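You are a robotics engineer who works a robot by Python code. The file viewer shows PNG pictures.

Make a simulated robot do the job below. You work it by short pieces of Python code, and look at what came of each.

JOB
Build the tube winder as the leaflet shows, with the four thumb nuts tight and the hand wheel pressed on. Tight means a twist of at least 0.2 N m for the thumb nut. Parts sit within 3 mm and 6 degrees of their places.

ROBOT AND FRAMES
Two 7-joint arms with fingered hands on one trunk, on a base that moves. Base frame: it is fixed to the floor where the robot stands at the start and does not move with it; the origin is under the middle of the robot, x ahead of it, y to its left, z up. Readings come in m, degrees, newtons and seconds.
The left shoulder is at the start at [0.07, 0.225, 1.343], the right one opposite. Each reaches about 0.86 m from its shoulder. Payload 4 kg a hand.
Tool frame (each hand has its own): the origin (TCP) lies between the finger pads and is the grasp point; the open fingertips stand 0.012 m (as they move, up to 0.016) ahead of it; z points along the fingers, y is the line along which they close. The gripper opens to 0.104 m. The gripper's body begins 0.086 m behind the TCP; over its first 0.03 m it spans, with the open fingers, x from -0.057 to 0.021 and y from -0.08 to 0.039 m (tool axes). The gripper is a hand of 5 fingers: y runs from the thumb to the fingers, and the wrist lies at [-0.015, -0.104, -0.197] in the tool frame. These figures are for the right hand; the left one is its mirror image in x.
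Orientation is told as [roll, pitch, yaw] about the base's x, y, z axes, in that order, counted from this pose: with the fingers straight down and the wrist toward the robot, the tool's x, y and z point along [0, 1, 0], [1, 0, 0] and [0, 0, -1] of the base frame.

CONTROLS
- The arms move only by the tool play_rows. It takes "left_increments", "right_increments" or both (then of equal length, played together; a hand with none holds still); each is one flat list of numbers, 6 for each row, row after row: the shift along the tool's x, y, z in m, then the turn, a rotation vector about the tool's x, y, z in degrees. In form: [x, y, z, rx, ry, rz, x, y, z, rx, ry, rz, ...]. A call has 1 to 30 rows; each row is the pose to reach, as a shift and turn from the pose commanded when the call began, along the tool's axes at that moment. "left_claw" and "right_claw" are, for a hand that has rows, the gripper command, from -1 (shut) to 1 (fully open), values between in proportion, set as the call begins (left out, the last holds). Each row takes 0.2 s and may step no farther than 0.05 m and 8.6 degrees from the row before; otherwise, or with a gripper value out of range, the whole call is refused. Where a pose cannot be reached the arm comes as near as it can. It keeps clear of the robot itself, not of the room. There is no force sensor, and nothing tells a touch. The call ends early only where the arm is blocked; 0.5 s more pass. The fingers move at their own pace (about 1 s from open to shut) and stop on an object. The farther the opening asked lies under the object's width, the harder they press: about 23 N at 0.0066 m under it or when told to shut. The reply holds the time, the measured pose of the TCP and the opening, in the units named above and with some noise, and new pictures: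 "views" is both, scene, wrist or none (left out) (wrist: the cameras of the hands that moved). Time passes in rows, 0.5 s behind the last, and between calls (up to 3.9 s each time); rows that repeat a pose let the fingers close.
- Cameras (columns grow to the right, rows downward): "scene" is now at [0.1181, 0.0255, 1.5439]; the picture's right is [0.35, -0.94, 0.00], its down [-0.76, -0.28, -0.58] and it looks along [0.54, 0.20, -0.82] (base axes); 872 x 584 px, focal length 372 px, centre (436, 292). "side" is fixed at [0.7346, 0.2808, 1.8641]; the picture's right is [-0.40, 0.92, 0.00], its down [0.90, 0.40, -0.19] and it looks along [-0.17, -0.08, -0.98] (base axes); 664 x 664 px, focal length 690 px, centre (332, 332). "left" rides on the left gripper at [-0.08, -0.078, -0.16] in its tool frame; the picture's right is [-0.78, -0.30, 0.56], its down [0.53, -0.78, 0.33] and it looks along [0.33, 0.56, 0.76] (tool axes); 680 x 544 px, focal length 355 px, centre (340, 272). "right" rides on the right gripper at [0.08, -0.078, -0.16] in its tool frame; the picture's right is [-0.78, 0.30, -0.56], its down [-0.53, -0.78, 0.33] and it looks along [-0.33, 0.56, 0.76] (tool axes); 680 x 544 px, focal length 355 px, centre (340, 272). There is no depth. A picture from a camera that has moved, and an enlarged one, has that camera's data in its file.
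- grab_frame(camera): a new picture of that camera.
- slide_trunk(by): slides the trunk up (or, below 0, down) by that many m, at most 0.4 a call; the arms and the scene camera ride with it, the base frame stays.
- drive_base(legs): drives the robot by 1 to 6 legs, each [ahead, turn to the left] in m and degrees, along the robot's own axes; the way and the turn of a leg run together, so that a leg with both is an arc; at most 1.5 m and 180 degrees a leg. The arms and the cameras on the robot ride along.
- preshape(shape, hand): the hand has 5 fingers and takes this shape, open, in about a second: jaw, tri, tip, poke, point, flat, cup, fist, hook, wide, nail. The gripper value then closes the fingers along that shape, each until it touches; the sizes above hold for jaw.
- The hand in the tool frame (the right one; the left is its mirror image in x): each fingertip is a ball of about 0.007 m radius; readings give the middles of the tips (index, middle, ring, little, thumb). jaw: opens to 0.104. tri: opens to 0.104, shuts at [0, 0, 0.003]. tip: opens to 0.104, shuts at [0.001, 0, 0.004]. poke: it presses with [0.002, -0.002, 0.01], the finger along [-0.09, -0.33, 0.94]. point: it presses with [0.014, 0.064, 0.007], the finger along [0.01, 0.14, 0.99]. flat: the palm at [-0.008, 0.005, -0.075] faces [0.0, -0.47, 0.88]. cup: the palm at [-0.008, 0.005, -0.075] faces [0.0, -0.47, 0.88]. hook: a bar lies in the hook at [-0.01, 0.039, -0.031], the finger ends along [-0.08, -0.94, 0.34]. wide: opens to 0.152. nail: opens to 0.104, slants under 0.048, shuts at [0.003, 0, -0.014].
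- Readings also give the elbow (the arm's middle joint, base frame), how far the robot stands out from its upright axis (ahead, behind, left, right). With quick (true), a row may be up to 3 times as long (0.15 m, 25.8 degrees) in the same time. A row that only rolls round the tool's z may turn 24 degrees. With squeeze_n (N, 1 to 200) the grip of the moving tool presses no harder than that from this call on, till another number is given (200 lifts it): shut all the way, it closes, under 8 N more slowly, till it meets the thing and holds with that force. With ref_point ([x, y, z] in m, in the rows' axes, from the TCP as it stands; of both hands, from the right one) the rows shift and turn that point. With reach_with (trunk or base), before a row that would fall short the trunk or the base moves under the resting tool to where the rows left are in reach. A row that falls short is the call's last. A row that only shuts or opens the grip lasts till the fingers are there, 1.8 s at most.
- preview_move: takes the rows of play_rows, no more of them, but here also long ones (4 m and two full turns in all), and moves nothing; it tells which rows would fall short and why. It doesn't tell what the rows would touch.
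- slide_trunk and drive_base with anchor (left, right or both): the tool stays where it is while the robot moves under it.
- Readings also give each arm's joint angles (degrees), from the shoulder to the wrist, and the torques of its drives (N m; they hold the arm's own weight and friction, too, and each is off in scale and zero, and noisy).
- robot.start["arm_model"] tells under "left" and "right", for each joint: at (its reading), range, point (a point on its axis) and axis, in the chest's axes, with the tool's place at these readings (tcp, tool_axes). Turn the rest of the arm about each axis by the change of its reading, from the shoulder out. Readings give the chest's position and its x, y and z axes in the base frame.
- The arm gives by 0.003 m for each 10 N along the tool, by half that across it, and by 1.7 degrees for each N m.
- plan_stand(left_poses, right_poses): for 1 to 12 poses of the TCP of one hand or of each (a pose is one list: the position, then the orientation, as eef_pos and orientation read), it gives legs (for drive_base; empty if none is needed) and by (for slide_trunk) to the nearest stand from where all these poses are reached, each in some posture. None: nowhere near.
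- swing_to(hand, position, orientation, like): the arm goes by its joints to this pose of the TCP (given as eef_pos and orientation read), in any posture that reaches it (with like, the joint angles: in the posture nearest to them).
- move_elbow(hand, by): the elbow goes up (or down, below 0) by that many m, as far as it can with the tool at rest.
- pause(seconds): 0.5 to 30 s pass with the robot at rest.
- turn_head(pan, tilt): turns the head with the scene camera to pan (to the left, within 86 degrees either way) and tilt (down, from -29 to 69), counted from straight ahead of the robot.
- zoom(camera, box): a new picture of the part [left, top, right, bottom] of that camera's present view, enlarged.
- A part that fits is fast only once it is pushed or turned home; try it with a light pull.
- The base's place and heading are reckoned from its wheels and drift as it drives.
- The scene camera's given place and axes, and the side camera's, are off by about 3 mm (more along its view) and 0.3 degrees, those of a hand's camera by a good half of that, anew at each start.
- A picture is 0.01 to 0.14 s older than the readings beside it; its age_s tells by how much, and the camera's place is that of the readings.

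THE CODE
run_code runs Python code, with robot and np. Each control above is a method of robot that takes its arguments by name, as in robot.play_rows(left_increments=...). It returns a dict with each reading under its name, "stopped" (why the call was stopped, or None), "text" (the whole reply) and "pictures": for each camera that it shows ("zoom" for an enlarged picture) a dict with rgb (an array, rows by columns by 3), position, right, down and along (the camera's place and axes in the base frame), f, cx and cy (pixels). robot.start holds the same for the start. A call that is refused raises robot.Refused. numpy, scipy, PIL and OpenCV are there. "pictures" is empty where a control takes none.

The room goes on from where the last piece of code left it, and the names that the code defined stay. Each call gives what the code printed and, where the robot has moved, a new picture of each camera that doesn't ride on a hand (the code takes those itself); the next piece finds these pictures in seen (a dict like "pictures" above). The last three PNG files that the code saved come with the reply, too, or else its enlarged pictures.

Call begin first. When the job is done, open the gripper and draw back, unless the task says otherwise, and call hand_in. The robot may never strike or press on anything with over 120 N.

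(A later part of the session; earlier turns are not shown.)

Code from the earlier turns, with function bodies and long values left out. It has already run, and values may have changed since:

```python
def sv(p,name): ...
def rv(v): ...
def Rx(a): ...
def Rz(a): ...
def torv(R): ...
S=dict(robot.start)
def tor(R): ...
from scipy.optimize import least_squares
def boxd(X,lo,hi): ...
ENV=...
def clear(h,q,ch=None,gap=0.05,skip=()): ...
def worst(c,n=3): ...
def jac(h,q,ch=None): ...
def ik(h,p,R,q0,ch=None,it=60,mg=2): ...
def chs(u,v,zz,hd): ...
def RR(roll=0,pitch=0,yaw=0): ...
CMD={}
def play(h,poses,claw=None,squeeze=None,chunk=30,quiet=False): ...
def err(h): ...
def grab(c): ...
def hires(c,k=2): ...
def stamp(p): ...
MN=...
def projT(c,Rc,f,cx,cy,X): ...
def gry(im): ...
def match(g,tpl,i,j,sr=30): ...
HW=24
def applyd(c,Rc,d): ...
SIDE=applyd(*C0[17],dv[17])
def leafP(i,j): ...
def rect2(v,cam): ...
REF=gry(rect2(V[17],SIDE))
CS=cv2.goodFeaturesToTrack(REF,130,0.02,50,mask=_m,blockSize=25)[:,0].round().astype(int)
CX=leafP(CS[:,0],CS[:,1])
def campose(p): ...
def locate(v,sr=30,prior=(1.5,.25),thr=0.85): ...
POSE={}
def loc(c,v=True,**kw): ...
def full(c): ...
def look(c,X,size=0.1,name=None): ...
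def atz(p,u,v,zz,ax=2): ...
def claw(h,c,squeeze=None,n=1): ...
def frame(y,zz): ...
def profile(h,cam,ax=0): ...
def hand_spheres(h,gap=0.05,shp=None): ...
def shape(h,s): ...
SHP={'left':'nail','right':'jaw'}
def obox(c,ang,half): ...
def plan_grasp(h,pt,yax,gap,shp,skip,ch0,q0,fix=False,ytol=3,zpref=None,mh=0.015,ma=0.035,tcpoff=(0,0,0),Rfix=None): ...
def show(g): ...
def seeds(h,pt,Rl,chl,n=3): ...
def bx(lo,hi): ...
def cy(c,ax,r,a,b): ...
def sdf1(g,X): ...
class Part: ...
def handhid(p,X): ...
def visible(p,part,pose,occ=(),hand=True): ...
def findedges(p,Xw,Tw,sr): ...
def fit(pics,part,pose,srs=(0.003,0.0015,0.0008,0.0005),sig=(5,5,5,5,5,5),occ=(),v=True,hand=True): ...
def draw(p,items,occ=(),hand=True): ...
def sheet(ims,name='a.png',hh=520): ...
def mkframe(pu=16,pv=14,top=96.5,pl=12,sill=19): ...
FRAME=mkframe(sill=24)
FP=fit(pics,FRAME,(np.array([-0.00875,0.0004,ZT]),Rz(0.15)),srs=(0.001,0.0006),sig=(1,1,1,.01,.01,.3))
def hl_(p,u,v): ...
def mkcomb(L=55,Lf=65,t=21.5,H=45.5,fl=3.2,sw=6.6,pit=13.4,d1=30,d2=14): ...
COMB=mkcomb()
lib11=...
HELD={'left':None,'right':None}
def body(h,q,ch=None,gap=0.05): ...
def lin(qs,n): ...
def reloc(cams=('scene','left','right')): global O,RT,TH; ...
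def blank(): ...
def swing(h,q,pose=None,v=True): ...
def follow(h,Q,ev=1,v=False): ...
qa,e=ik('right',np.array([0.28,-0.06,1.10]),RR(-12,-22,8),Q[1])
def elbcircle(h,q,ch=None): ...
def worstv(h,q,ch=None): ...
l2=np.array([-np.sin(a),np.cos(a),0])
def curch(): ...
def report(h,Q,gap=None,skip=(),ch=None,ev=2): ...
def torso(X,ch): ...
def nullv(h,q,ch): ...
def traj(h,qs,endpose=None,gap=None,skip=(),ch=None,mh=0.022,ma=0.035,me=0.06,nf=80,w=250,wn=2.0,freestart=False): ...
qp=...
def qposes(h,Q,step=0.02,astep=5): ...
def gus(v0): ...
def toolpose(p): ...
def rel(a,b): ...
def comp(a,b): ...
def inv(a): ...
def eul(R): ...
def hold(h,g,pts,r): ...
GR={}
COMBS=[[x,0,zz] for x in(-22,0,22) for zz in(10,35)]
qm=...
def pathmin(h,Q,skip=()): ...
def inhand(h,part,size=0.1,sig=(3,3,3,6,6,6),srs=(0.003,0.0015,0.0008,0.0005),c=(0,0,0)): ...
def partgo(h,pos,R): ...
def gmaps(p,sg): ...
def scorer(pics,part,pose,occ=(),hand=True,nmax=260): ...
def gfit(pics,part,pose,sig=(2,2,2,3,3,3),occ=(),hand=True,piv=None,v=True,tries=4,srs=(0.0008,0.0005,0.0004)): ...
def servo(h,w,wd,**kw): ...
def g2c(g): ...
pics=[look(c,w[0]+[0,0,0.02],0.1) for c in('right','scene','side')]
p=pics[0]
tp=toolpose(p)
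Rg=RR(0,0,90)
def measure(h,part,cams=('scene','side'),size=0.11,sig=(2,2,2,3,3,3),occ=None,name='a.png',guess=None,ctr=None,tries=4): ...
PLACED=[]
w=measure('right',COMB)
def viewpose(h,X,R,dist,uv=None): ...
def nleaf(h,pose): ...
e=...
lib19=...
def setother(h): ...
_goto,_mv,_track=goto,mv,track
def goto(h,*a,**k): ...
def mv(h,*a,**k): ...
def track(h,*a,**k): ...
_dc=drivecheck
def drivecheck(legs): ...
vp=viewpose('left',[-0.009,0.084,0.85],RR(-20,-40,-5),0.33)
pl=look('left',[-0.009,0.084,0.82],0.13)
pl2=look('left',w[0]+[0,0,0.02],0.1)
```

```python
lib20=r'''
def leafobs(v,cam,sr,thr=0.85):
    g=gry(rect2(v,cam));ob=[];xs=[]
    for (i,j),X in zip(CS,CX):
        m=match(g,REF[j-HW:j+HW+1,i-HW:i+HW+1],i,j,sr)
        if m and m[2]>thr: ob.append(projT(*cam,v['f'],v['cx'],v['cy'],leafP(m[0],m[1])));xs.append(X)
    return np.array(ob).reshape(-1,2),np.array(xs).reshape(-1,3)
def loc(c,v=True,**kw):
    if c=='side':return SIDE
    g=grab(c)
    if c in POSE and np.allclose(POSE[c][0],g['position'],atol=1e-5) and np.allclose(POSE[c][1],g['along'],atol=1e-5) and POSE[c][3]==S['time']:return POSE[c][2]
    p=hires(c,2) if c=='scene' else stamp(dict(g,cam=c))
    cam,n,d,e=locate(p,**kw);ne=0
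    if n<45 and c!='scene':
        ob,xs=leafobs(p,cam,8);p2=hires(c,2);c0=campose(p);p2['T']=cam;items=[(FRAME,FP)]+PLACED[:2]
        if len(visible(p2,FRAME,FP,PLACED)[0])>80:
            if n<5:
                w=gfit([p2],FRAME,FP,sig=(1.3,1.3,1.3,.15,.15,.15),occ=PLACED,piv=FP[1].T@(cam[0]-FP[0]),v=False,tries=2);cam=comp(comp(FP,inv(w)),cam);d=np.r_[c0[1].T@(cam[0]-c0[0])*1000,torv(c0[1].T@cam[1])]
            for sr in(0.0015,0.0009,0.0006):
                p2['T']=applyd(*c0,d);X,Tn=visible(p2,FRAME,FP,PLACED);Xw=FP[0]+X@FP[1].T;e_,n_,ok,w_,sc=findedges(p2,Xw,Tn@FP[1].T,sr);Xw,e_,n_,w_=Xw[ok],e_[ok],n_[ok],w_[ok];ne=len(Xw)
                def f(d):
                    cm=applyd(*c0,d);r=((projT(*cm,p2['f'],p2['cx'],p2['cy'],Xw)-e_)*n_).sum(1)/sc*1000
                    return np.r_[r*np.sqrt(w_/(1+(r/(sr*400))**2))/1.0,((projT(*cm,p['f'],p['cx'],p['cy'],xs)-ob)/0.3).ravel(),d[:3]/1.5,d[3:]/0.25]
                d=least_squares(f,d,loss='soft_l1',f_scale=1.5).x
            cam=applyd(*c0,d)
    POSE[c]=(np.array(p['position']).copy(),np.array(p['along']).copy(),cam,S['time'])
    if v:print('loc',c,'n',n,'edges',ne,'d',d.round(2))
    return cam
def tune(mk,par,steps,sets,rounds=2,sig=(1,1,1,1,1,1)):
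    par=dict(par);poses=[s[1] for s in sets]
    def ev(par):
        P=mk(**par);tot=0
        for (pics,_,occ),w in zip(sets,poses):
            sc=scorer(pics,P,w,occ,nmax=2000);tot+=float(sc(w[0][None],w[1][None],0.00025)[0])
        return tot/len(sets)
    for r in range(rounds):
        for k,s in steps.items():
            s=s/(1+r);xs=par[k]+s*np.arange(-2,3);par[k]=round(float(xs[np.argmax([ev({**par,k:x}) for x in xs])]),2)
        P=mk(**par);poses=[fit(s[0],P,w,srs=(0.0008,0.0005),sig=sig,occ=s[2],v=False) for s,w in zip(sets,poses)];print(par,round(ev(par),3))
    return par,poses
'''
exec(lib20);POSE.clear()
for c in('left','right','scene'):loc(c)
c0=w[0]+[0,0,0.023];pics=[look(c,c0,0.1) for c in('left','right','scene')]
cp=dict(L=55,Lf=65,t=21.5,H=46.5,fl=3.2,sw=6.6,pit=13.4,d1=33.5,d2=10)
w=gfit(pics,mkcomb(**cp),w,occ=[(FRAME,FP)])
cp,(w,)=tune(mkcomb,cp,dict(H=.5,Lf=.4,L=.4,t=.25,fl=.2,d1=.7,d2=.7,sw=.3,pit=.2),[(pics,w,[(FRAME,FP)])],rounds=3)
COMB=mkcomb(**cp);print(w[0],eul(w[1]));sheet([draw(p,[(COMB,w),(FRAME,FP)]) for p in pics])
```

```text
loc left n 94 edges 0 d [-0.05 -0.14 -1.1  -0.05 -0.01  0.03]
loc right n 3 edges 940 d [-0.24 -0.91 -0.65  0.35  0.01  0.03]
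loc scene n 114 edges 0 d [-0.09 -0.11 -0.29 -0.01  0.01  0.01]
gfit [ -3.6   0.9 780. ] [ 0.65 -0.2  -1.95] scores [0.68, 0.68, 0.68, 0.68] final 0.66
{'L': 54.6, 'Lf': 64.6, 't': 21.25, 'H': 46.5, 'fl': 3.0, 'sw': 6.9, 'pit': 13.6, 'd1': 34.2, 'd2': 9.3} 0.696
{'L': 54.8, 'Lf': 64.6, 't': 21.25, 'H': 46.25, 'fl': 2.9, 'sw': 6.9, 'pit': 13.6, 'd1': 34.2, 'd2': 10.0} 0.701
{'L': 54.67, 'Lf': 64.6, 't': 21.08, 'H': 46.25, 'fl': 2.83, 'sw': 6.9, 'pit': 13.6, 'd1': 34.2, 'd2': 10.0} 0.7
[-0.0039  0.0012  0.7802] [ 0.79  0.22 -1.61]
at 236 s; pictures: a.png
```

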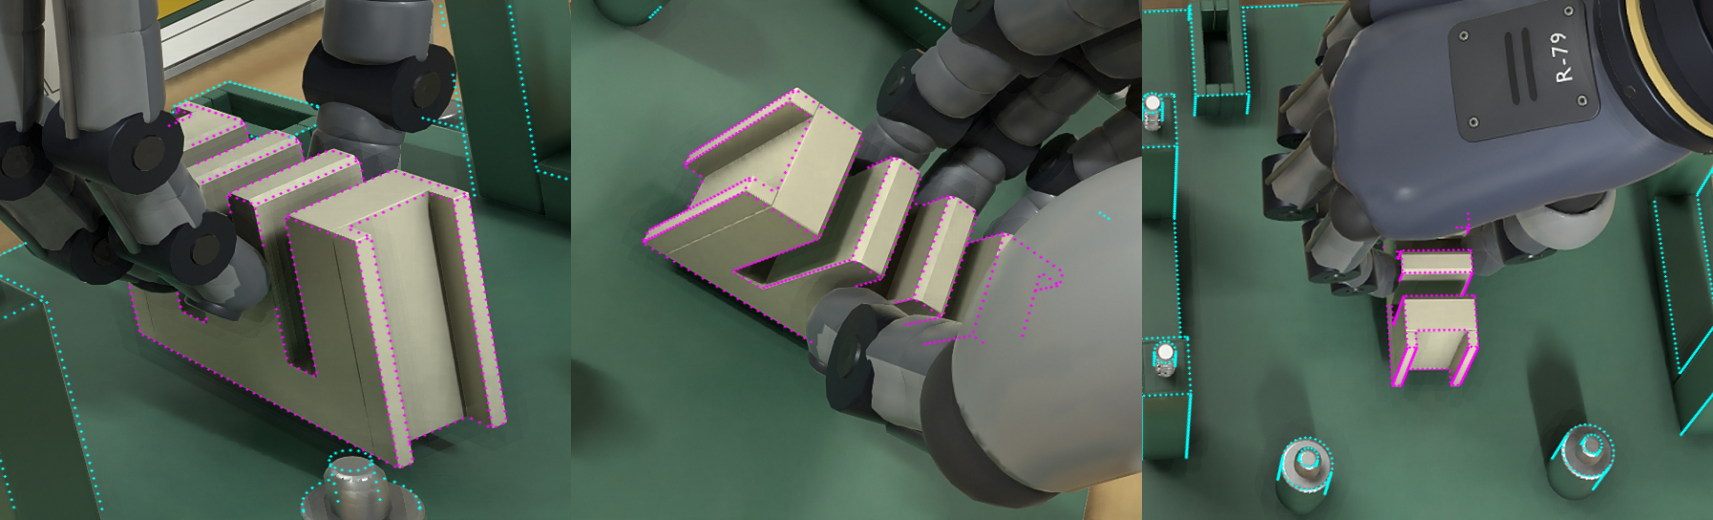

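```python
GR['right']=rel(toolpose(pics[1]),w);hold('right',GR['right'],COMBS,13)
FPICS=[pl,look('scene',[-0.009,0.084,0.82],0.13),look('side',[-0.009,0.084,0.82],0.14)]
FL=fit(FPICS,FRAME,FP,srs=(0.001,0.0006),sig=(1,1,.3,.01,.01,.1))
def M(x,y,zz,yaw=0):return comp(FP,(np.array([x,y,zz])*1e-3,Rz(yaw)))
print(M(0,84,0)[0],comp(FL,(np.array([0,.084,0]),np.eye(3)))[0])
servo('right',w,M(0,0,122),step=0.02,check=True,minc=-0.002);w=M(0,0,122)
servo('right',w,M(0,84,122),step=0.02,check=True,minc=-0.01);w=M(0,84,122)
servo('right',w,M(0,84,116));w=measure('right',COMB,cams=('left','scene'),guess=M(0,84,116));print('rel',rel(M(0,84,0),w)[0]*1000)
```

```text
fit [ -8.6   0.6 758. ] rot [ 0.01 -0.    0.28] | n,inl [(632, 0.29), (571, 0.64), (358, 0.65)]
[-0.0089  0.0846  0.7581] [-0.009   0.0846  0.758 ]
right [-0.0073  0.0003  0.917 ] [-0.2  0.8 91.9] err [-0.9  0.   1. ] [-0.12  0.08 -0.04] gap 0.0184 q [-21  28  -8 116  54 -70 -62] [(0.049, 'rwall', 'up6'), (0.061, 'postL', 'hand31')]
right [-0.0076  0.0843  0.917 ] [-0.2  0.8 91.9] err [ 0.4 -1.4  0.9] [-0.12  0.08 -0.04] gap 0.0185 q [-13  19 -18 113  42 -72 -54] [(0.006, 'postL', 'held'), (0.076, 'pins', 'held')]
right [-0.0076  0.0843  0.911 ] [-0.2  0.8 91.9] err [-1.2 -0.2 -0.2] [-0.12  0.08 -0.04] gap 0.0176 q [-13  19 -18 112  42 -71 -55] [(0.0, 'postL', 'held'), (0.071, 'pins', 'held')]
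gfit [ -8.6  84.5 873.7] [ 0.04 -1.31 -0.06] scores [0.65, 0.65, 0.65, 0.65] final 0.64
rel [  0.3464  -0.0119 115.6037]
at 240 s; pictures: scene, side, a.png
```

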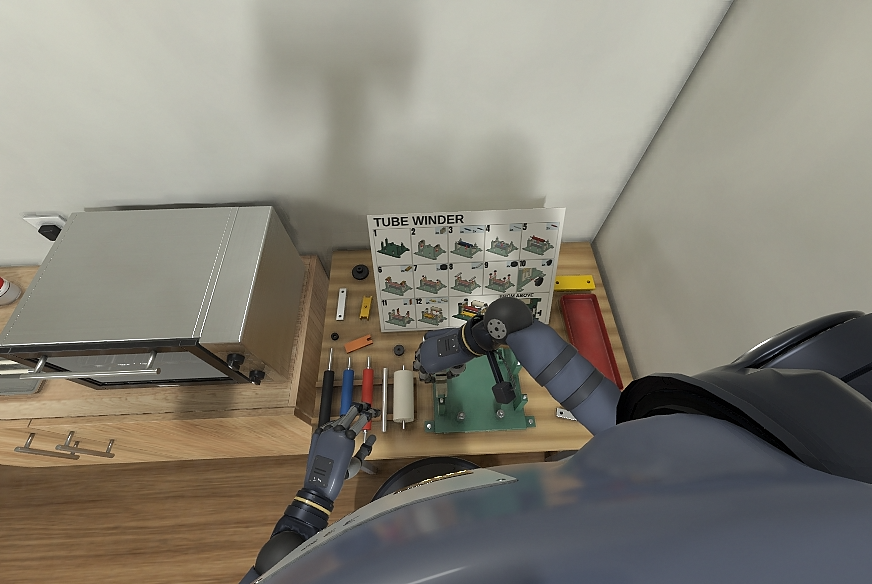

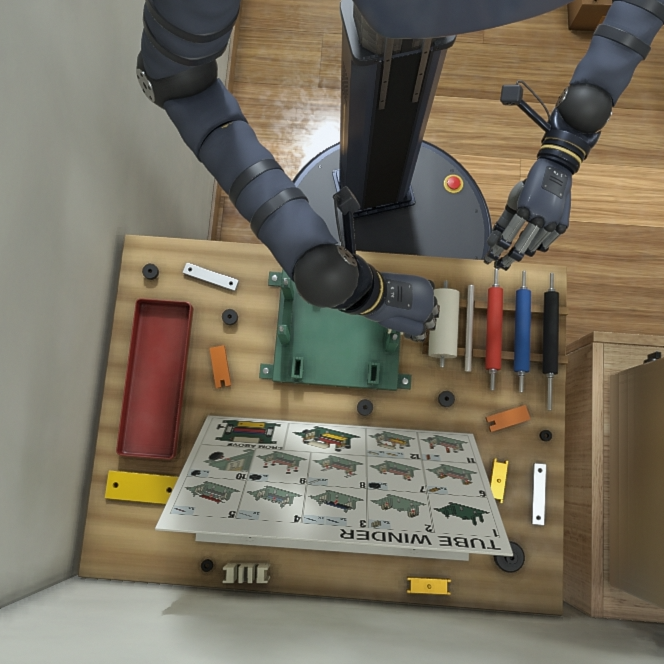

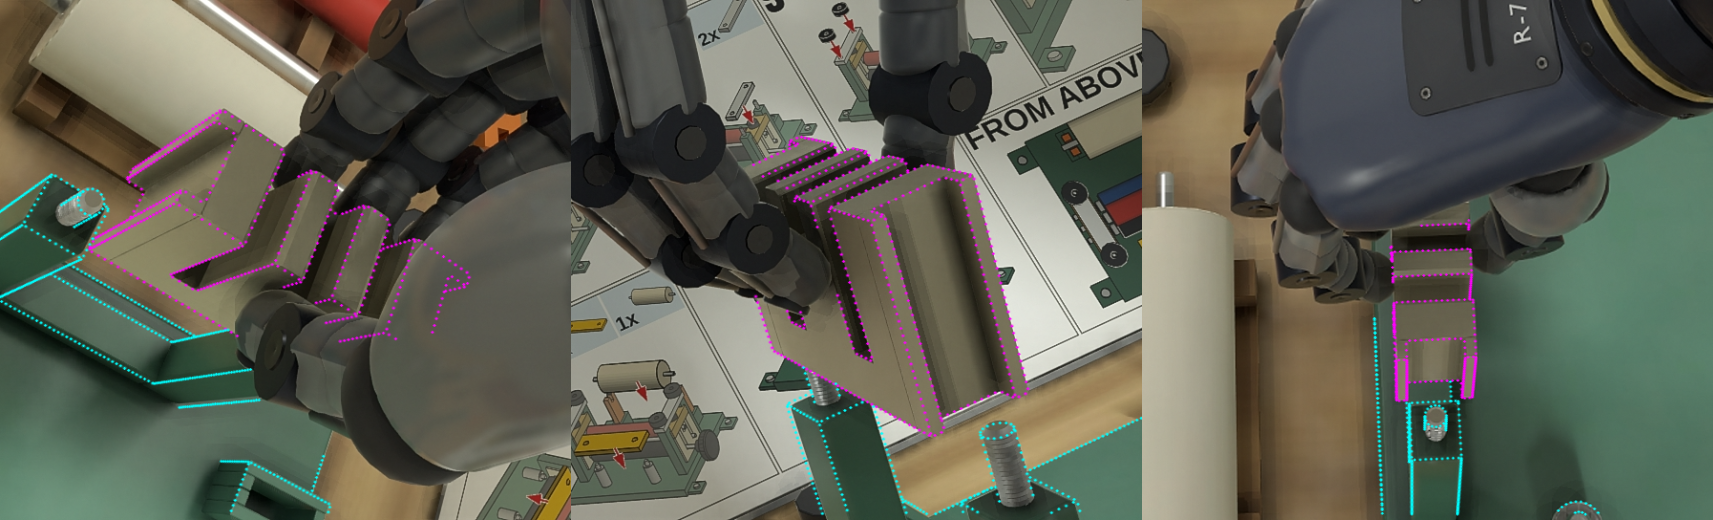

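```python
servo('right',w,M(0,84,99.5),step=0.004);w=measure('right',COMB,cams=('left','scene'),guess=M(0,84,99.5),sig=(1,1,1,1.5,1.5,1.5));print('rel',rel(M(0,84,0),w)[0]*1000)
print(GR['right'][0],S['right_fingertips'],S['right_joint torques'])
```

```text
right [-0.0071  0.0844  0.8949] [ 1.1  0.8 92.2] err [-0.4 -1.  -0.3] [-0.32 -0.14 -0.46] gap 0.0178 q [-12  18 -18 109  43 -70 -57] [(-0.018, 'postL', 'held'), (0.056, 'pins', 'held')]
gfit [ -8.9  83.5 857.6] [-0.61 -0.16 -0.84] scores [0.67, 0.67, 0.67, 0.66] final 0.66
rel [ 0.0478 -1.0434 99.5228]
[ 0.0005 -0.0018  0.0372] [[0.0056, 0.0165, 0.0036], [-0.0111, 0.0159, 0.0041], [-0.0274, 0.0156, -0.0003], [-0.0432, 0.0124, -0.0122], [-0.0007, -0.0168, 0.0028]] [3.31, 0.77, 1.75, 4.69, 0.63, 0.34, 0.04]
at 242 s; pictures: scene, side, a.png
```

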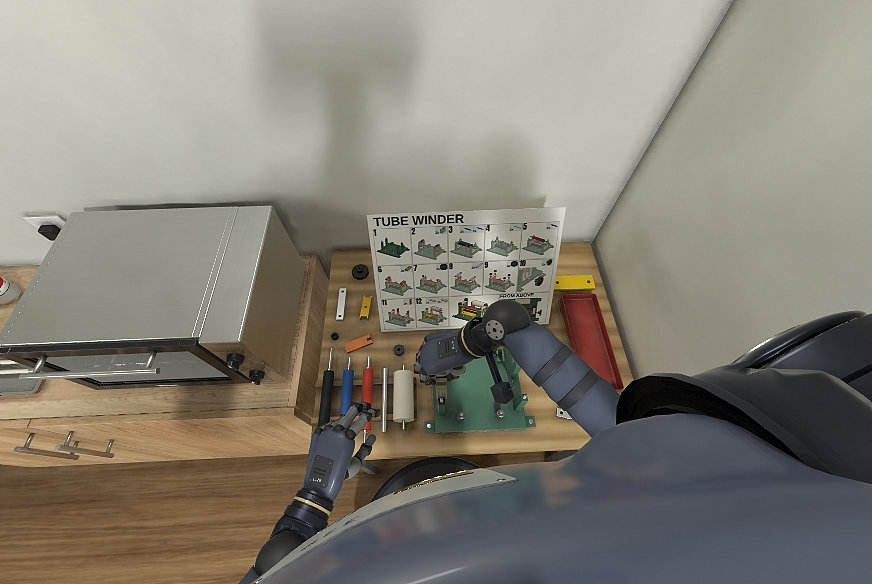

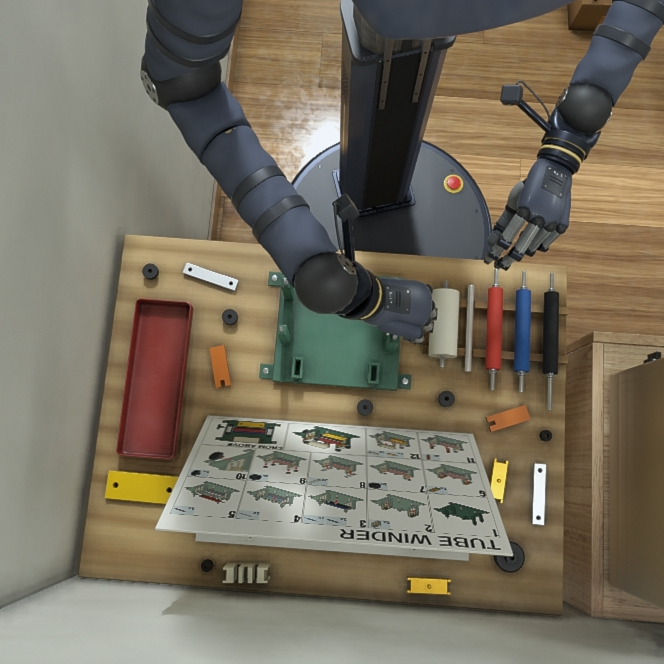

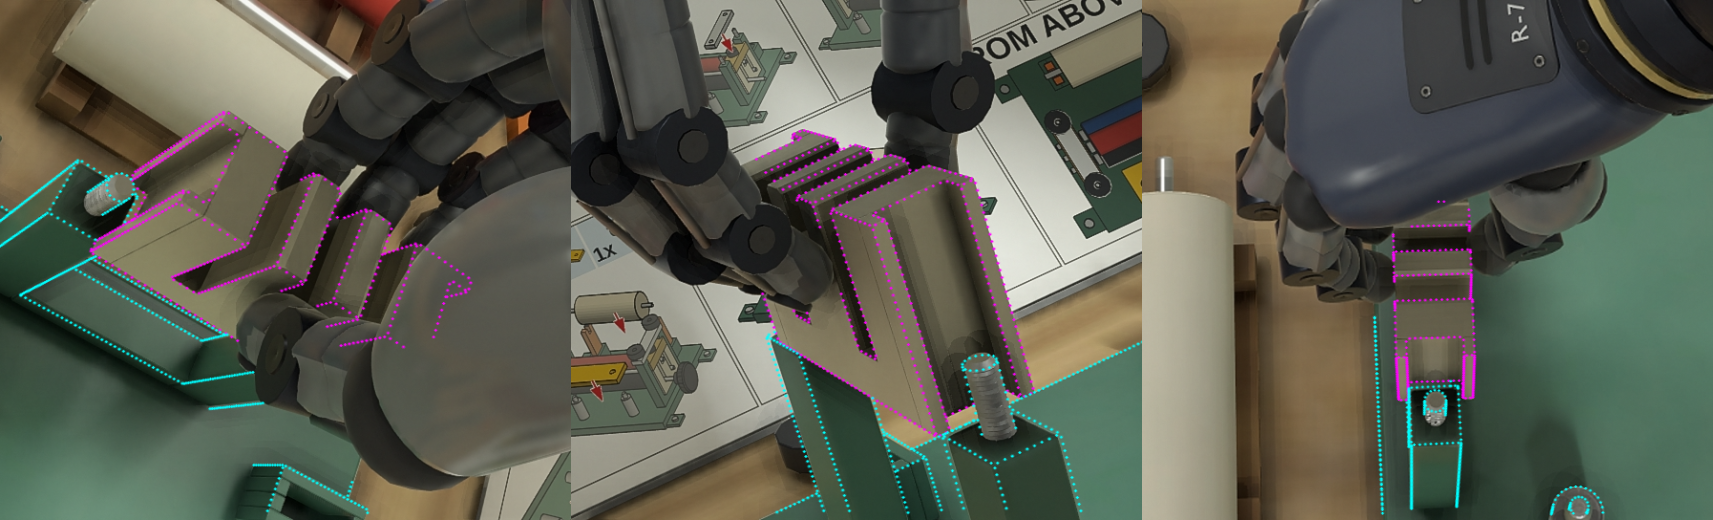

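```python
lib21=r'''
def tau(h):return np.array(S[h+'_joint torques'],float)
def force(h,t0):
    p,R,J=jac(h,S[h+'_joint angles']);W=1/np.array([.3,.3,.25,.25,.08,.08,.05]);A=J.T*W[:,None];b=-(tau(h)-t0)*W
    return np.linalg.solve(A.T@A+np.diag([1e-3]*3+[3.]*3),A.T@b)[:3]
def push(h,d,n,fmax=8,v=True,t0=None,sub=1):
    d=np.array(d,float);u=d/np.linalg.norm(d);out=[]
    for i in range(n):
        p,R=CMD[h];play(h,[(p+d/n*(k+1)/sub,R) for k in range(sub)])
        if t0 is None:t0=tau(h)
        F=force(h,t0);e=err(h)[0];out.append((round((i+1)*np.linalg.norm(d)/n*1000,1),F.round(1).tolist(),e.tolist()))
        if v:print(*out[-1])
        if -F@u>fmax:print('contact at',out[-1]);return False
    return True
def blend(a,b,k):return a[0]+k*(b[0]-a[0]),rv(k*torv(b[1]@a[1].T))@a[1]
'''
exec(lib21)
servo('right',w,blend(w,M(0,84,99.5),0.75))
push('right',[0,0,-0.0105],7,fmax=7)
w=measure('right',COMB,cams=('left','scene'),guess=M(0,84,89),sig=(1,1,3,1.5,1.5,1.5));print('rel',rel(M(0,84,0),w)[0]*1000)
```

```text
right [-0.0071  0.0849  0.8949] [ 1.2  0.3 93. ] err [-0.6 -1.2 -0.6] [-0.18 -0.14  0.02] gap 0.0165 q [-12  18 -18 108  44 -70 -58] [(-0.018, 'postL', 'held'), (0.056, 'pins', 'held')]
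1.5 [-0.0, 0.0, 0.0] [-0.9, 0.3, -0.2]
3.0 [1.5, 2.1, -0.2] [0.9, -1.2, 0.2]
4.5 [-0.3, -0.1, 0.7] [0.5, -1.1, 0.1]
6.0 [0.6, 0.1, 2.2] [-1.1, -1.5, 1.0]
7.5 [-0.5, 0.4, 2.4] [-1.7, -0.0, 0.8]
9.0 [-1.1, -0.1, -0.3] [-1.4, -0.2, 0.2]
10.5 [-1.2, -0.3, 0.9] [0.0, -0.7, -1.5]
gfit [ -9.   84.5 846.7] [ 0.47 -1.74 -0.39] scores [0.69, 0.69, 0.69, 0.69] final 0.68
rel [-0.0676 -0.0109 88.6589]
at 247 s; pictures: scene, side, a.png
```

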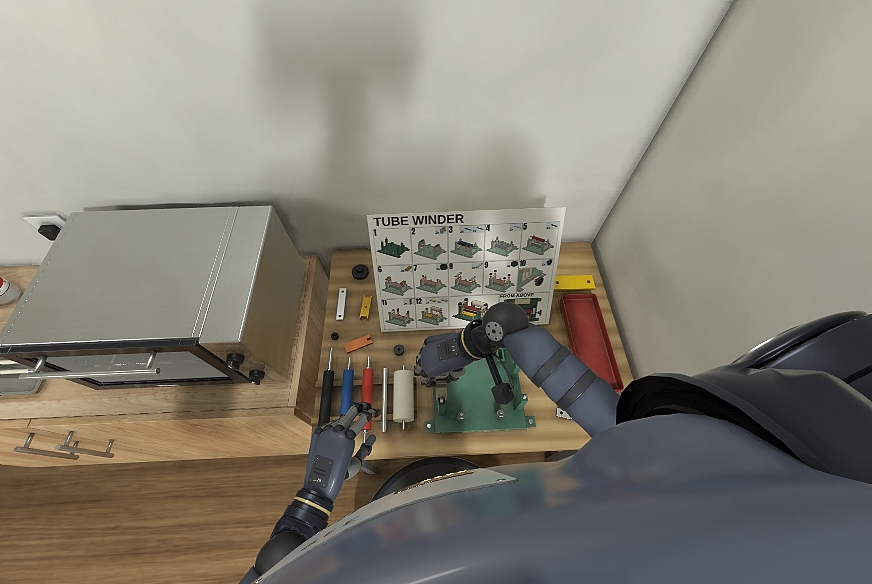

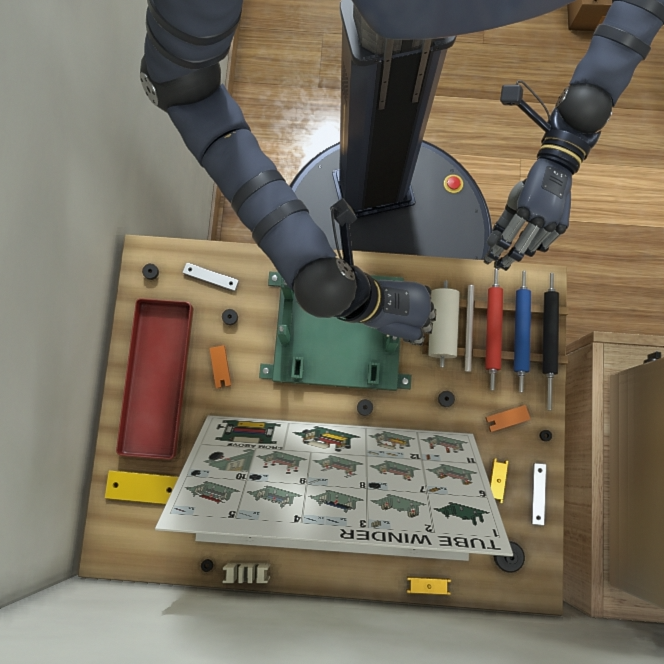

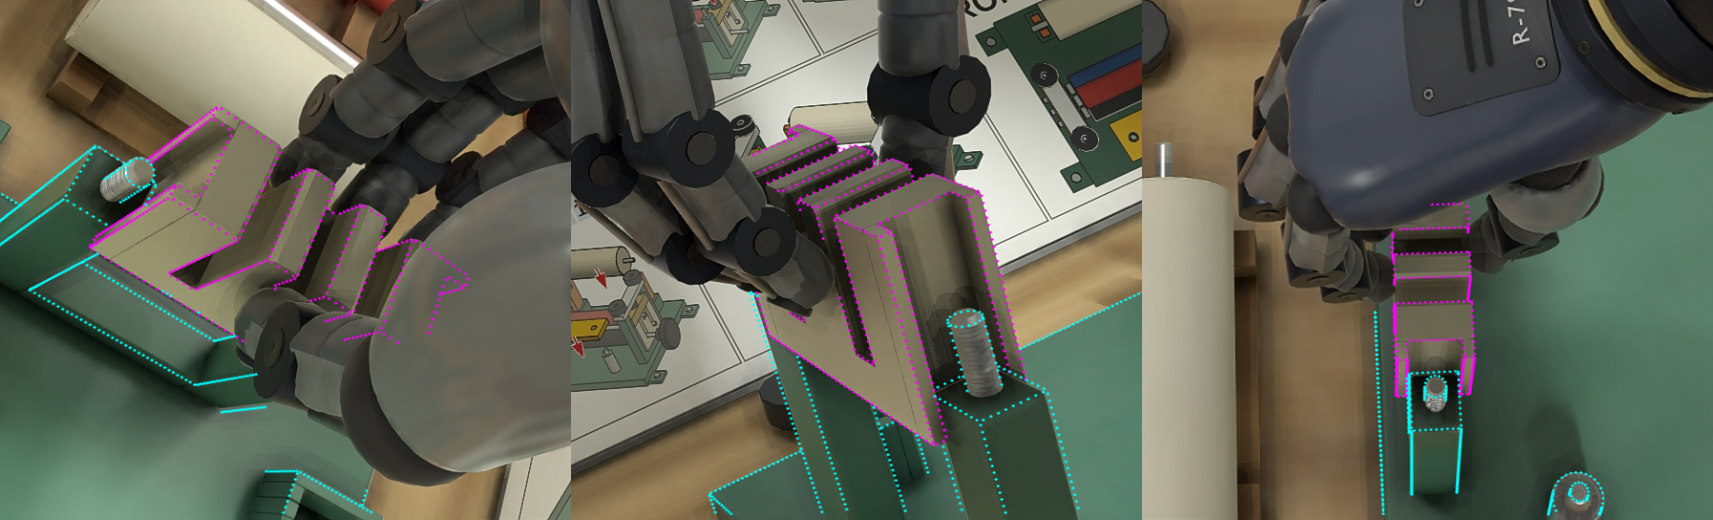

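```python
servo('right',w,blend(w,M(0,84,88.7),0.8))
ok=push('right',[0,0,-0.030],10,fmax=8,v=False) and push('right',[0,0,-0.030],10,fmax=8)
w=measure('right',COMB,cams=('left','scene'),guess=M(0,84,29),sig=(1,1,3,1,1,1));print('rel',rel(M(0,84,0),w)[0]*1000)
```

```text
right [-0.0061  0.0852  0.8844] [ 2.6  0.6 93.5] err [ 0.1 -0.2  0. ] [-0.29 -0.15 -0.08] gap 0.0154 q [-11  18 -18 105  45 -71 -59] [(-0.022, 'postL', 'held'), (0.049, 'pins', 'held')]
3.0 [-0.0, 0.0, 0.0] [-0.2, -0.3, 0.4]
6.0 [0.5, -0.4, -0.4] [-1.0, -1.3, -0.4]
9.0 [2.7, 3.0, -1.8] [1.3, -0.3, -0.4]
12.0 [0.4, 0.5, -0.1] [0.2, -0.1, -0.1]
15.0 [0.4, 0.2, 0.1] [-0.2, -1.0, -0.1]
18.0 [0.5, -0.1, 0.0] [-0.8, -0.6, 0.6]
21.0 [2.3, 2.8, -1.3] [-0.9, -1.0, 0.5]
24.0 [0.4, 0.7, -0.0] [-0.9, -1.5, -0.9]
27.0 [0.6, 0.2, 0.0] [-0.7, -0.2, 0.8]
30.0 [0.4, -0.3, 0.2] [0.1, -1.0, -0.2]
gfit [ -8.7  84.3 785.5] [ 0.35 -0.38  0.16] scores [0.71, 0.71, 0.71, 0.71] final 0.69
rel [ 0.2408 -0.2655 27.4798]
at 261 s; pictures: scene, side, a.png
```

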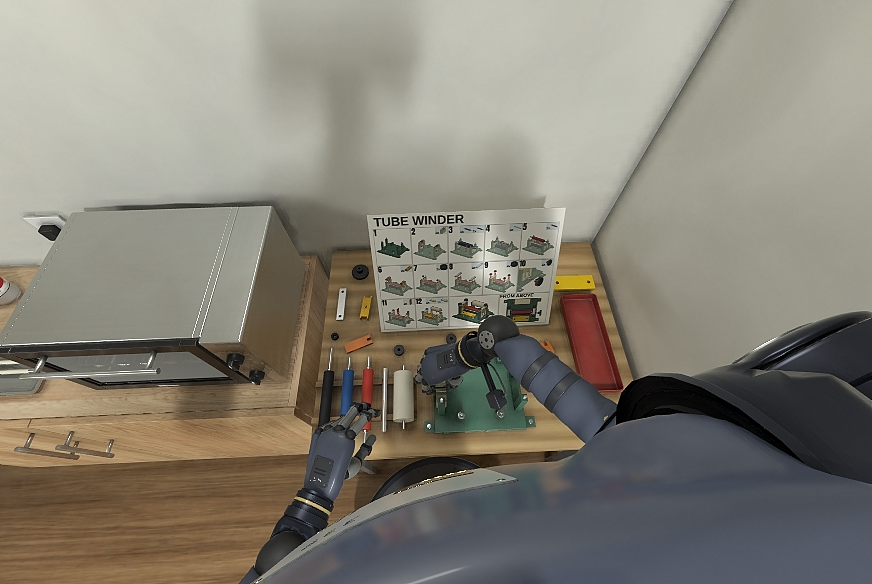

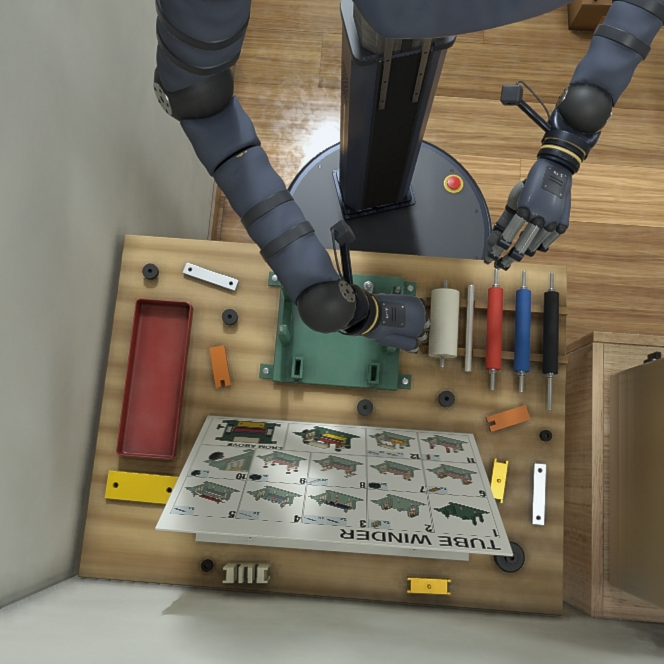

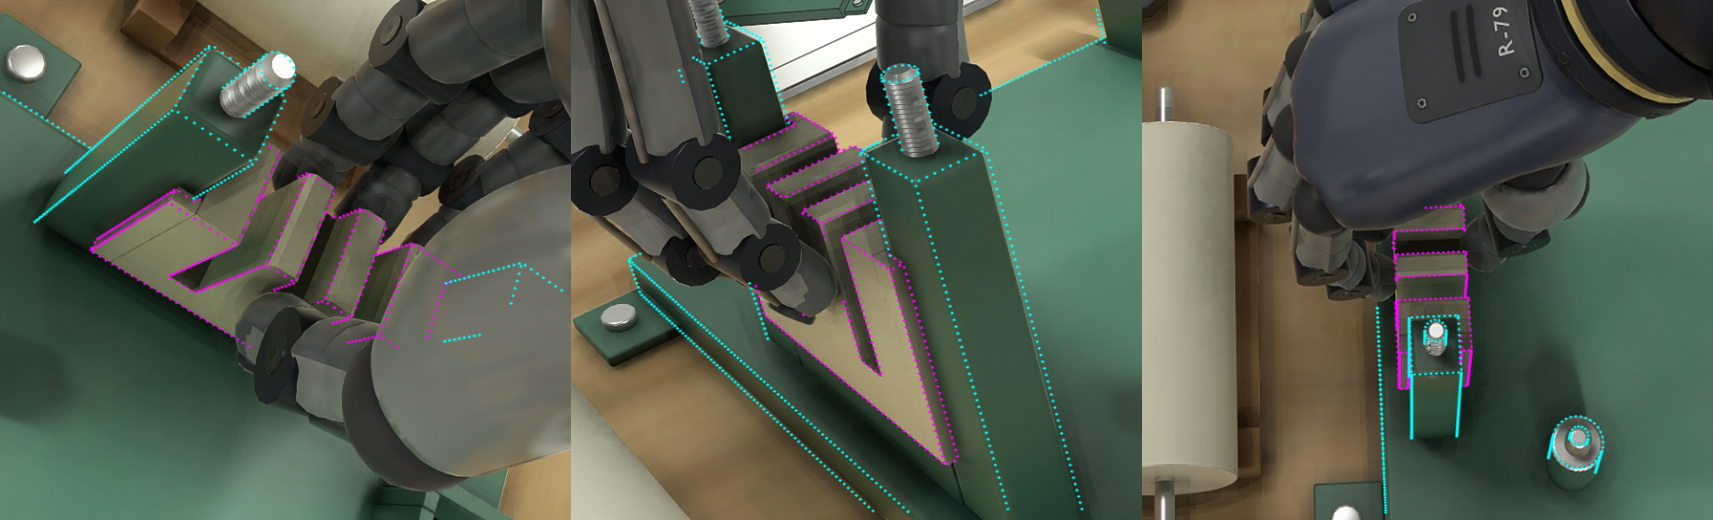

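```python
push('right',[0,0,-0.006],6,fmax=4)
claw('right',g2c(0.034),n=2);HELD['right']=None
mv('right',d=[0,0,0.085],step=0.012,check=False,free=False)
mv('right',[0.0,-0.03,0.93],step=0.02)
def survey(part,w,cams=('left','scene','side'),size=0.11,sig=(2,2,2,2,2,2),name='a.png',occ=None,ctr=None,tries=4):
    occ=[(FRAME,FP)]+PLACED if occ is None else occ
    for c in cams:loc(c,v=False)
    c0=w[0]+w[1]@(part.X.mean(0) if ctr is None else ctr);pics=[look(c,c0,size) for c in cams];w=gfit(pics,part,w,sig=sig,occ=occ,tries=tries);survey.pics=pics
    if name:sheet([draw(p,[(part,w)],occ=occ) for p in pics],name)
    return w
CL=survey(COMB,M(0,84,24),sig=(1,1,2,1,1,1));print(rel(M(0,84,0),CL)[0]*1000);PLACED.append((COMB,CL))
```

```text
1.0 [-0.0, 0.0, 0.0] [-0.4, -1.8, 0.4]
2.0 [3.1, -1.4, 0.6] [-0.6, -1.6, 1.0]
3.0 [0.2, -3.0, 3.2] [-1.5, -0.9, 2.3]
4.0 [0.0, -3.1, 3.9] [-2.3, -0.9, 1.5]
5.0 [0.5, -3.0, 4.5] [-1.9, -1.2, 1.4]
contact at (np.float64(5.0), [0.5, -3.0, 4.5], [-1.9, -1.2, 1.4])
right [-0.0061  0.0852  0.9044] [ 2.6  0.6 93.5] err [-1.   0.7  0.3] [-0.19 -0.05  0.12] gap 0.0328 q [-11  18 -18 109  45 -73 -57] [(0.025, 'postL', 'hand33'), (0.086, 'rack', 'hand33')]
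right [-0.0001 -0.0301  0.9301] [ 2.6  0.6 93.5] err [-1.2 -0.9  0.5] [-0.19 -0.05  0.12] gap 0.0328 q [-21  32  -4 115  61 -74 -64] [(0.032, 'rwall', 'up6'), (0.053, 'postR', 'hand19')]
gfit [ -9.3  84.1 784.7] [0.11 0.02 0.31] scores [0.78, 0.78, 0.78, 0.78] final 0.77
[-0.3561 -0.4632 26.6318]
at 269 s; pictures: scene, side, a.png
```

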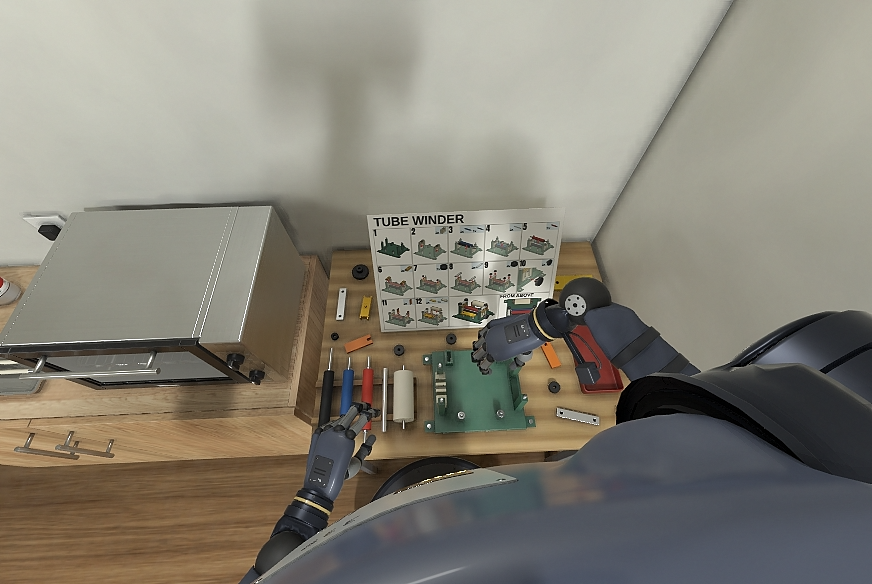

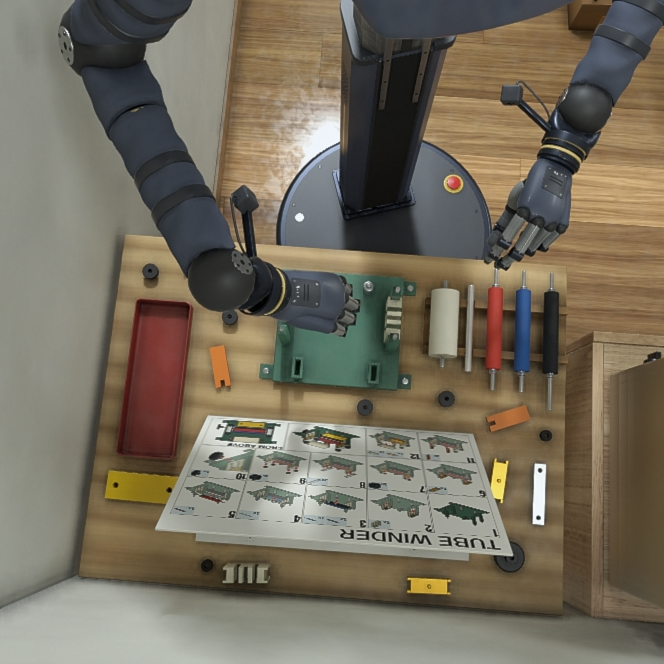

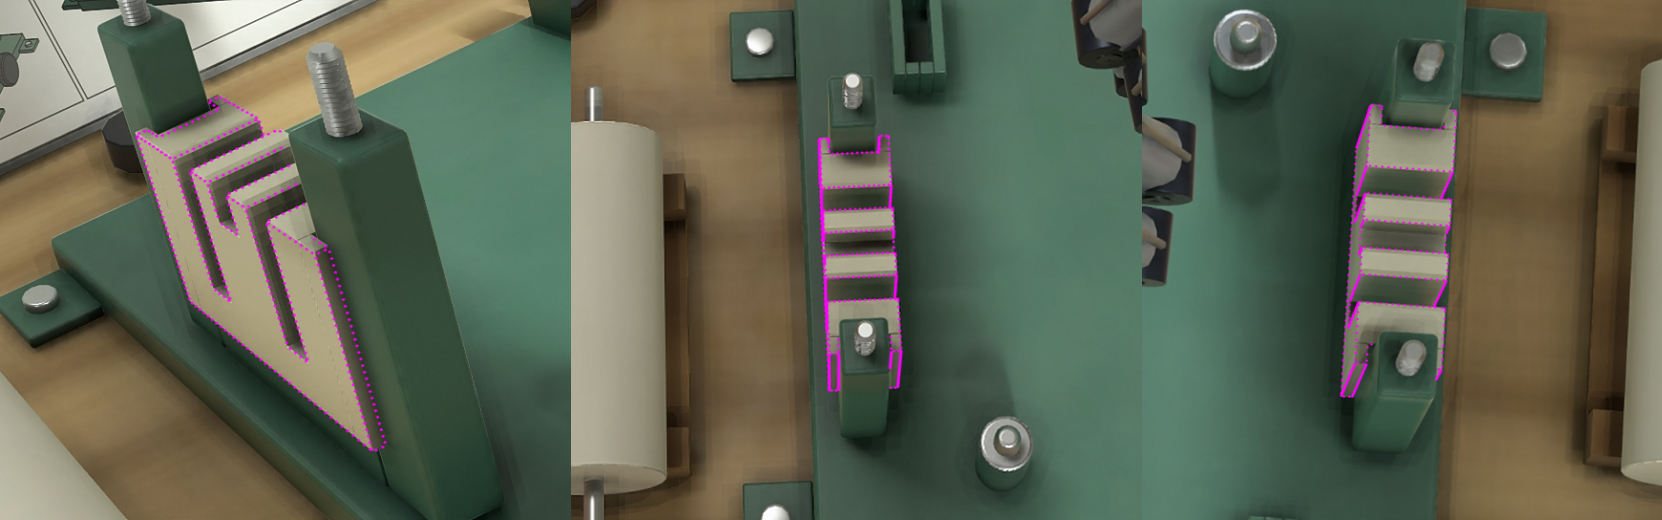

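```python
print([(atz(pl,*uv,0.0916,1)-FP[0]).round(4) for uv in[(288,353),(427,465)]])
FRAME=mkframe(sill=26.4)
src=lib11.split('def traj')[0].replace("np.linspace(0.07,0.052,7),np.linspace(0.052,0.038,7)","np.array([.07,.065,.058,.055,.055,.056,.06]),np.array([.058,.052,.048,.046,.044,.042,.038])");exec(src)
ENV.pop('other',None);ch=curch();print(ch)
RSP=np.array([0.3836,-0.1705,0.7695])
for zz in(1.15,1.22,1.29):
    c_=[ch[0],ch[1],zz,ch[3]];print(zz)
    show(plan_grasp('right',RSP,np.array([0,1.,0]),0.028,'tip',(),c_,[35,18,-10,50,64,-61,-106],fix=True,ytol=2,mh=0.012,zpref=np.array([0,0,-1.])))
    show(plan_grasp('right',np.array([0.3869,-0.107,0.792]),l2,0.075,'tip',('comb2',),c_,[35,18,-10,50,92,-50,-147],fix=True,ytol=4,mh=0.012))
    show(plan_grasp('right',np.array([0.3869,-0.107,0.792]),l2,0.075,'tip',('comb2',),c_,[45,18,-10,30,60,-90,-110],fix=True,ytol=8,mh=0.012))
```

```text
[array([0.0262, 0.091 , 0.0272]), array([-0.03  ,  0.091 ,  0.0277])]
[np.float64(-0.34500424532443946), np.float64(0.08765410581817253), np.float64(1.4205), np.float64(17.69860277828835)]
1.15
30.2 ch [-0.345  0.088  1.15  17.699] q [  18.   41.    2.   66.   89.  -58. -126.] y [-0.08  1.    0.04] z [ 0.73  0.09 -0.68] elb [-0.052 -0.283  0.92 ] [(-0.001, 'comb2', 'hand27'), (0.001, 'table', 'hand26'), (0.011, 'tray', 'hand3'), (0.024, 'back', 'hand19')]
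506.4 ch [-0.345  0.088  1.15  17.699] q [  10.   39.   -9.   89.   49.  -34. -126.] y [-0.05  0.8  -0.59] z [ 0.98 -0.07 -0.18] elb [-0.088 -0.283  0.899] [(-0.036, 'leaf', 'hand1'), (-0.021, 'gusR', 'hand7'), (-0.002, 'table', 'hand26'), (0.006, 'tray', 'hand3')]
6.0 ch [-0.345  0.088  1.15  17.699] q [  38.   39.   -9.   41.  105.  -78. -131.] y [-0.26  0.9   0.35] z [ 0.52  0.44 -0.73] elb [ 0.021 -0.247  0.959] [(0.008, 'back', 'hand45'), (0.008, 'gusR', 'hand11'), (0.009, 'table', 'hand19'), (0.03, 'tray', 'hand3')]
1.22
30.2 ch [-0.345  0.088  1.22  17.699] q [  21.   32.   10.   52.   84.  -61. -140.] y [-0.08  1.    0.04] z [ 0.73  0.09 -0.68] elb [-0.042 -0.238  0.968] [(-0.001, 'comb2', 'hand27'), (0.001, 'table', 'hand26'), (0.011, 'tray', 'hand3'), (0.024, 'back', 'hand19')]
14.5 ch [-0.345  0.088  1.22  17.699] q [  48.   45.  -59.   33.  145.  -61. -143.] y [-0.19  0.95  0.26] z [ 0.52  0.33 -0.79] elb [ 0.037 -0.258  1.062] [(0.003, 'gusR', 'hand11'), (0.007, 'back', 'hand45'), (0.013, 'table', 'hand19'), (0.03, 'leaf', 'fore5')]
6.5 ch [-0.345  0.088  1.22  17.699] q [  48.   41.  -55.   25.  144.  -67. -147.] y [-0.22  0.93  0.31] z [ 0.52  0.38 -0.77] elb [ 0.044 -0.24   1.056] [(0.005, 'gusR', 'hand11'), (0.008, 'back', 'hand45'), (0.011, 'table', 'hand19'), (0.035, 'leaf', 'fore5')]
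1.29
32.6 ch [-0.345  0.088  1.29  17.699] q [  29.   30.    6.   31.   90.  -56. -155.] y [-0.05  1.    0.04] z [ 0.72  0.06 -0.7 ] elb [-0.012 -0.217  1.049] [(-0.001, 'comb2', 'hand27'), (0.0, 'table', 'hand26'), (0.016, 'tray', 'hand3'), (0.025, 'back', 'hand19')]
37.9 ch [-0.345  0.088  1.29  17.699] q [  43.   35.  -51.   20.  145.  -57. -152.] y [-0.07  0.96  0.26] z [ 0.58  0.25 -0.77] elb [ 0.034 -0.215  1.095] [(-0.002, 'gusR', 'hand11'), (0.006, 'leaf', 'hand3'), (0.011, 'back', 'hand43'), (0.013, 'table', 'hand19')]
354.4 ch [-0.345  0.088  1.29  17.699] q [  60.   41.  -93.   40.  128.  -39. -117.] y [-0.14  0.96 -0.24] z [ 0.45 -0.15 -0.88] elb [ 0.067 -0.229  1.159] [(-0.022, 'leaf', 'fore5'), (0.002, 'back', 'hand45'), (0.011, 'gusR', 'hand8'), (0.012, 'table', 'hand26')]
at 269 s; pictures: none, as the robot has not moved
```

```python
SHP['right']='tip'
def c2pose(tilt,lean,yaw,zi=0.797,gap=0.074):
    R=Rz(4.35+yaw)@Rx(tilt)@frame([0,1,0],[np.sin(np.radians(lean)),0,-np.cos(np.radians(lean))]);
    c=np.array([0.3869,-0.107,zi-0.0345*np.tan(np.radians(tilt))]);return c-R@[0,0,0.004],R
def hclear(h,pose,gap,shp,skip=()):
    Hs,Hr=hand_spheres(h,gap,shp);X=pose[0]+Hs@pose[1].T;o={}
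    for k,f in ENV.items():
        if k not in skip:d=f(X)-Hr;o[k]=(round(float(d.min()),4),int(d.argmin()))
    return o
for tilt in(10,15,20,25):
    for yaw in(0,6,12):
        b=max([(worst(hclear('right',c2pose(tilt,l,yaw),0.074,'tip',('comb2','table')),3),l) for l in range(20,60,2)],key=lambda a:a[0][0][0]);print(tilt,yaw,b)
```

```text
10 0 ([(0.0036, 'leaf', 3), (0.0046, 'back', 45), (0.0088, 'gusR', 11)], 28)
10 6 ([(0.0055, 'back', 45), (0.0062, 'gusR', 11), (0.0204, 'leaf', 3)], 30)
10 12 ([(0.0052, 'gusR', 11), (0.0065, 'back', 45), (0.0378, 'leaf', 3)], 32)
15 0 ([(0.0056, 'gusR', 11), (0.0063, 'back', 45), (0.0117, 'leaf', 3)], 30)
15 6 ([(0.005, 'gusR', 11), (0.0067, 'back', 45), (0.0291, 'leaf', 3)], 32)
15 12 ([(0.0063, 'gusR', 11), (0.0071, 'back', 45), (0.0469, 'leaf', 3)], 34)
20 0 ([(0.006, 'back', 45), (0.0069, 'gusR', 11), (0.0204, 'leaf', 3)], 30)
20 6 ([(0.0058, 'back', 45), (0.0081, 'gusR', 11), (0.0379, 'leaf', 3)], 32)
20 12 ([(0.0078, 'back', 45), (0.0087, 'gusR', 11), (0.0337, 'tray', 3)], 36)
25 0 ([(0.0068, 'gusR', 11), (0.0078, 'back', 45), (0.0266, 'leaf', 3)], 32)
25 6 ([(0.0075, 'gusR', 11), (0.0092, 'back', 45), (0.0195, 'tray', 3)], 36)
25 12 ([(0.0087, 'tray', 3), (0.0102, 'gusR', 11), (0.0106, 'back', 45)], 40)
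at 269 s; pictures: none, as the robot has not moved
```

```python
G2=c2pose(18,32,6);print(G2[0],tor(G2[1]),worst(hclear('right',G2,0.074,'tip',('comb2',)),4))
for c_ in([-0.345,0.088,1.15,17.7],[-0.345,0.088,1.2,17.7],[-0.28,0.04,1.22,17.7],[-0.28,0.04,1.22,35],[-0.345,0.088,1.18,32],[-0.25,0.03,1.25,25]):
    g=plan_grasp('right',G2[0],None,0.074,'tip',('comb2','back','gusR'),c_,[30,30,0,50,100,-70,-135],fix=True,Rfix=G2[1],mh=0.01,ma=0.04);print(round(worstv('right',g['q'],chs(*c_)),2),end=' ');show(g)
```

```text
[ 0.385  -0.1084  0.789 ] [-32.   -18.   100.35] [(0.0061, 'back', 45), (0.0067, 'gusR', 11), (0.008, 'table', 19), (0.0344, 'leaf', 3)]
-0.3 0.0 ch [-0.345  0.088  1.15  17.7  ] q [  40.   47.  -31.   47.  119.  -67. -123.] y [-0.17  0.94  0.31] z [ 0.47  0.35 -0.81] elb [ 0.018 -0.278  0.984] [(0.008, 'table', 'hand19'), (0.034, 'leaf', 'hand3'), (0.04, 'rwall', 'up6'), (0.049, 'tray', 'hand3')]
-0.27 0.6 ch [-0.345  0.088  1.2   17.7  ] q [  49.   46.  -59.   34.  144.  -63. -138.] y [-0.17  0.94  0.31] z [ 0.47  0.35 -0.81] elb [ 0.038 -0.263  1.048] [(0.008, 'table', 'hand19'), (0.034, 'leaf', 'hand3'), (0.049, 'tray', 'hand3'), (0.055, 'rwall', 'up6')]
-0.36 0.0 ch [-0.28  0.04  1.22 17.7 ] q [  19.   30.    3.   63.   89.  -71. -118.] y [-0.17  0.94  0.31] z [ 0.47  0.35 -0.81] elb [ 0.014 -0.278  0.958] [(0.008, 'table', 'hand19'), (0.034, 'leaf', 'hand3'), (0.04, 'rwall', 'up6'), (0.049, 'tray', 'hand3')]
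-0.36 0.0 ch [-0.28  0.04  1.22 35.  ] q [  -6.   37.   28.   73.   97.  -70. -118.] y [-0.17  0.94  0.31] z [ 0.47  0.35 -0.81] elb [ 0.014 -0.278  0.96 ] [(0.008, 'table', 'hand19'), (0.034, 'leaf', 'hand3'), (0.04, 'rwall', 'up6'), (0.049, 'tray', 'hand3')]
-0.29 0.0 ch [-0.345  0.088  1.18  32.   ] q [  10.   59.   -8.   53.  130.  -64. -129.] y [-0.17  0.94  0.31] z [ 0.47  0.35 -0.81] elb [ 0.025 -0.278  1.014] [(0.008, 'table', 'hand19'), (0.034, 'leaf', 'hand3'), (0.04, 'rwall', 'up6'), (0.049, 'tray', 'hand3')]
-0.38 0.0 ch [-0.25  0.03  1.25 25.  ] q [   4.   29.   16.   71.   89.  -70. -119.] y [-0.17  0.94  0.31] z [ 0.47  0.35 -0.81] elb [ 0.015 -0.278  0.967] [(0.008, 'table', 'hand19'), (0.034, 'leaf', 'hand3'), (0.04, 'rwall', 'up6'), (0.049, 'tray', 'hand3')]
at 269 s; pictures: none, as the robot has not moved
```

```python
ENV['oven']=lambda X:np.minimum(boxd(X,[0.015,0.438,0.7],[0.40,0.9,0.99]),boxd(X,[-0.045,0.5,0.9],[0.05,0.88,0.98]))
shape('right','tip');claw('right',g2c(0.074))
goto('left',(np.array([-0.16,0.60,1.2]),RR(0,-25,25)))
ENV.pop('other',None);ZL=1.16;chL=chs(ch[0],ch[1],ZL,ch[3])
qg,e=ik('right',*G2,[40,43,-22,45,110,-70,-123],chL)
PRE2=(G2[0]+[-0.004,0,0.034],G2[1]);qp,e=ik('right',*PRE2,qg,chL);print(qg.round(),e,worst(clear('right',qp,chL,0.074),4))
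EA=(np.array([0.12,-0.2,0.98]),RR(-15,5,50))
qm,e=ik('right',np.array([0.36,-0.24,0.88]),RR(-22,10,85),qp,chL);qm2,e=ik('right',np.array([0.28,-0.27,0.93]),RR(-25,15,55),qm,chL);qa,e=ik('right',*EA,qm2,chL)
QB=traj('right',lin([qp,qm,qm2,qa],36),endpose=EA,ch=chL,mh=0.025,ma=0.04,me=0.06,soft=6);print(traj.c);report('right',QB,ch=chL,ev=3)
```

```text
Traceback (most recent call last):
  File "code66", line 4, in <module>
    goto('left',(np.array([-0.16,0.60,1.2]),RR(0,-25,25)))
    ~~~~^^^^^^^^^^^^^^^^^^^^^^^^^^^^^^^^^^^^^^^^^^^^^^^^^^
ValueError: min() iterable argument is empty
at 271 s; pictures: scene, side
```

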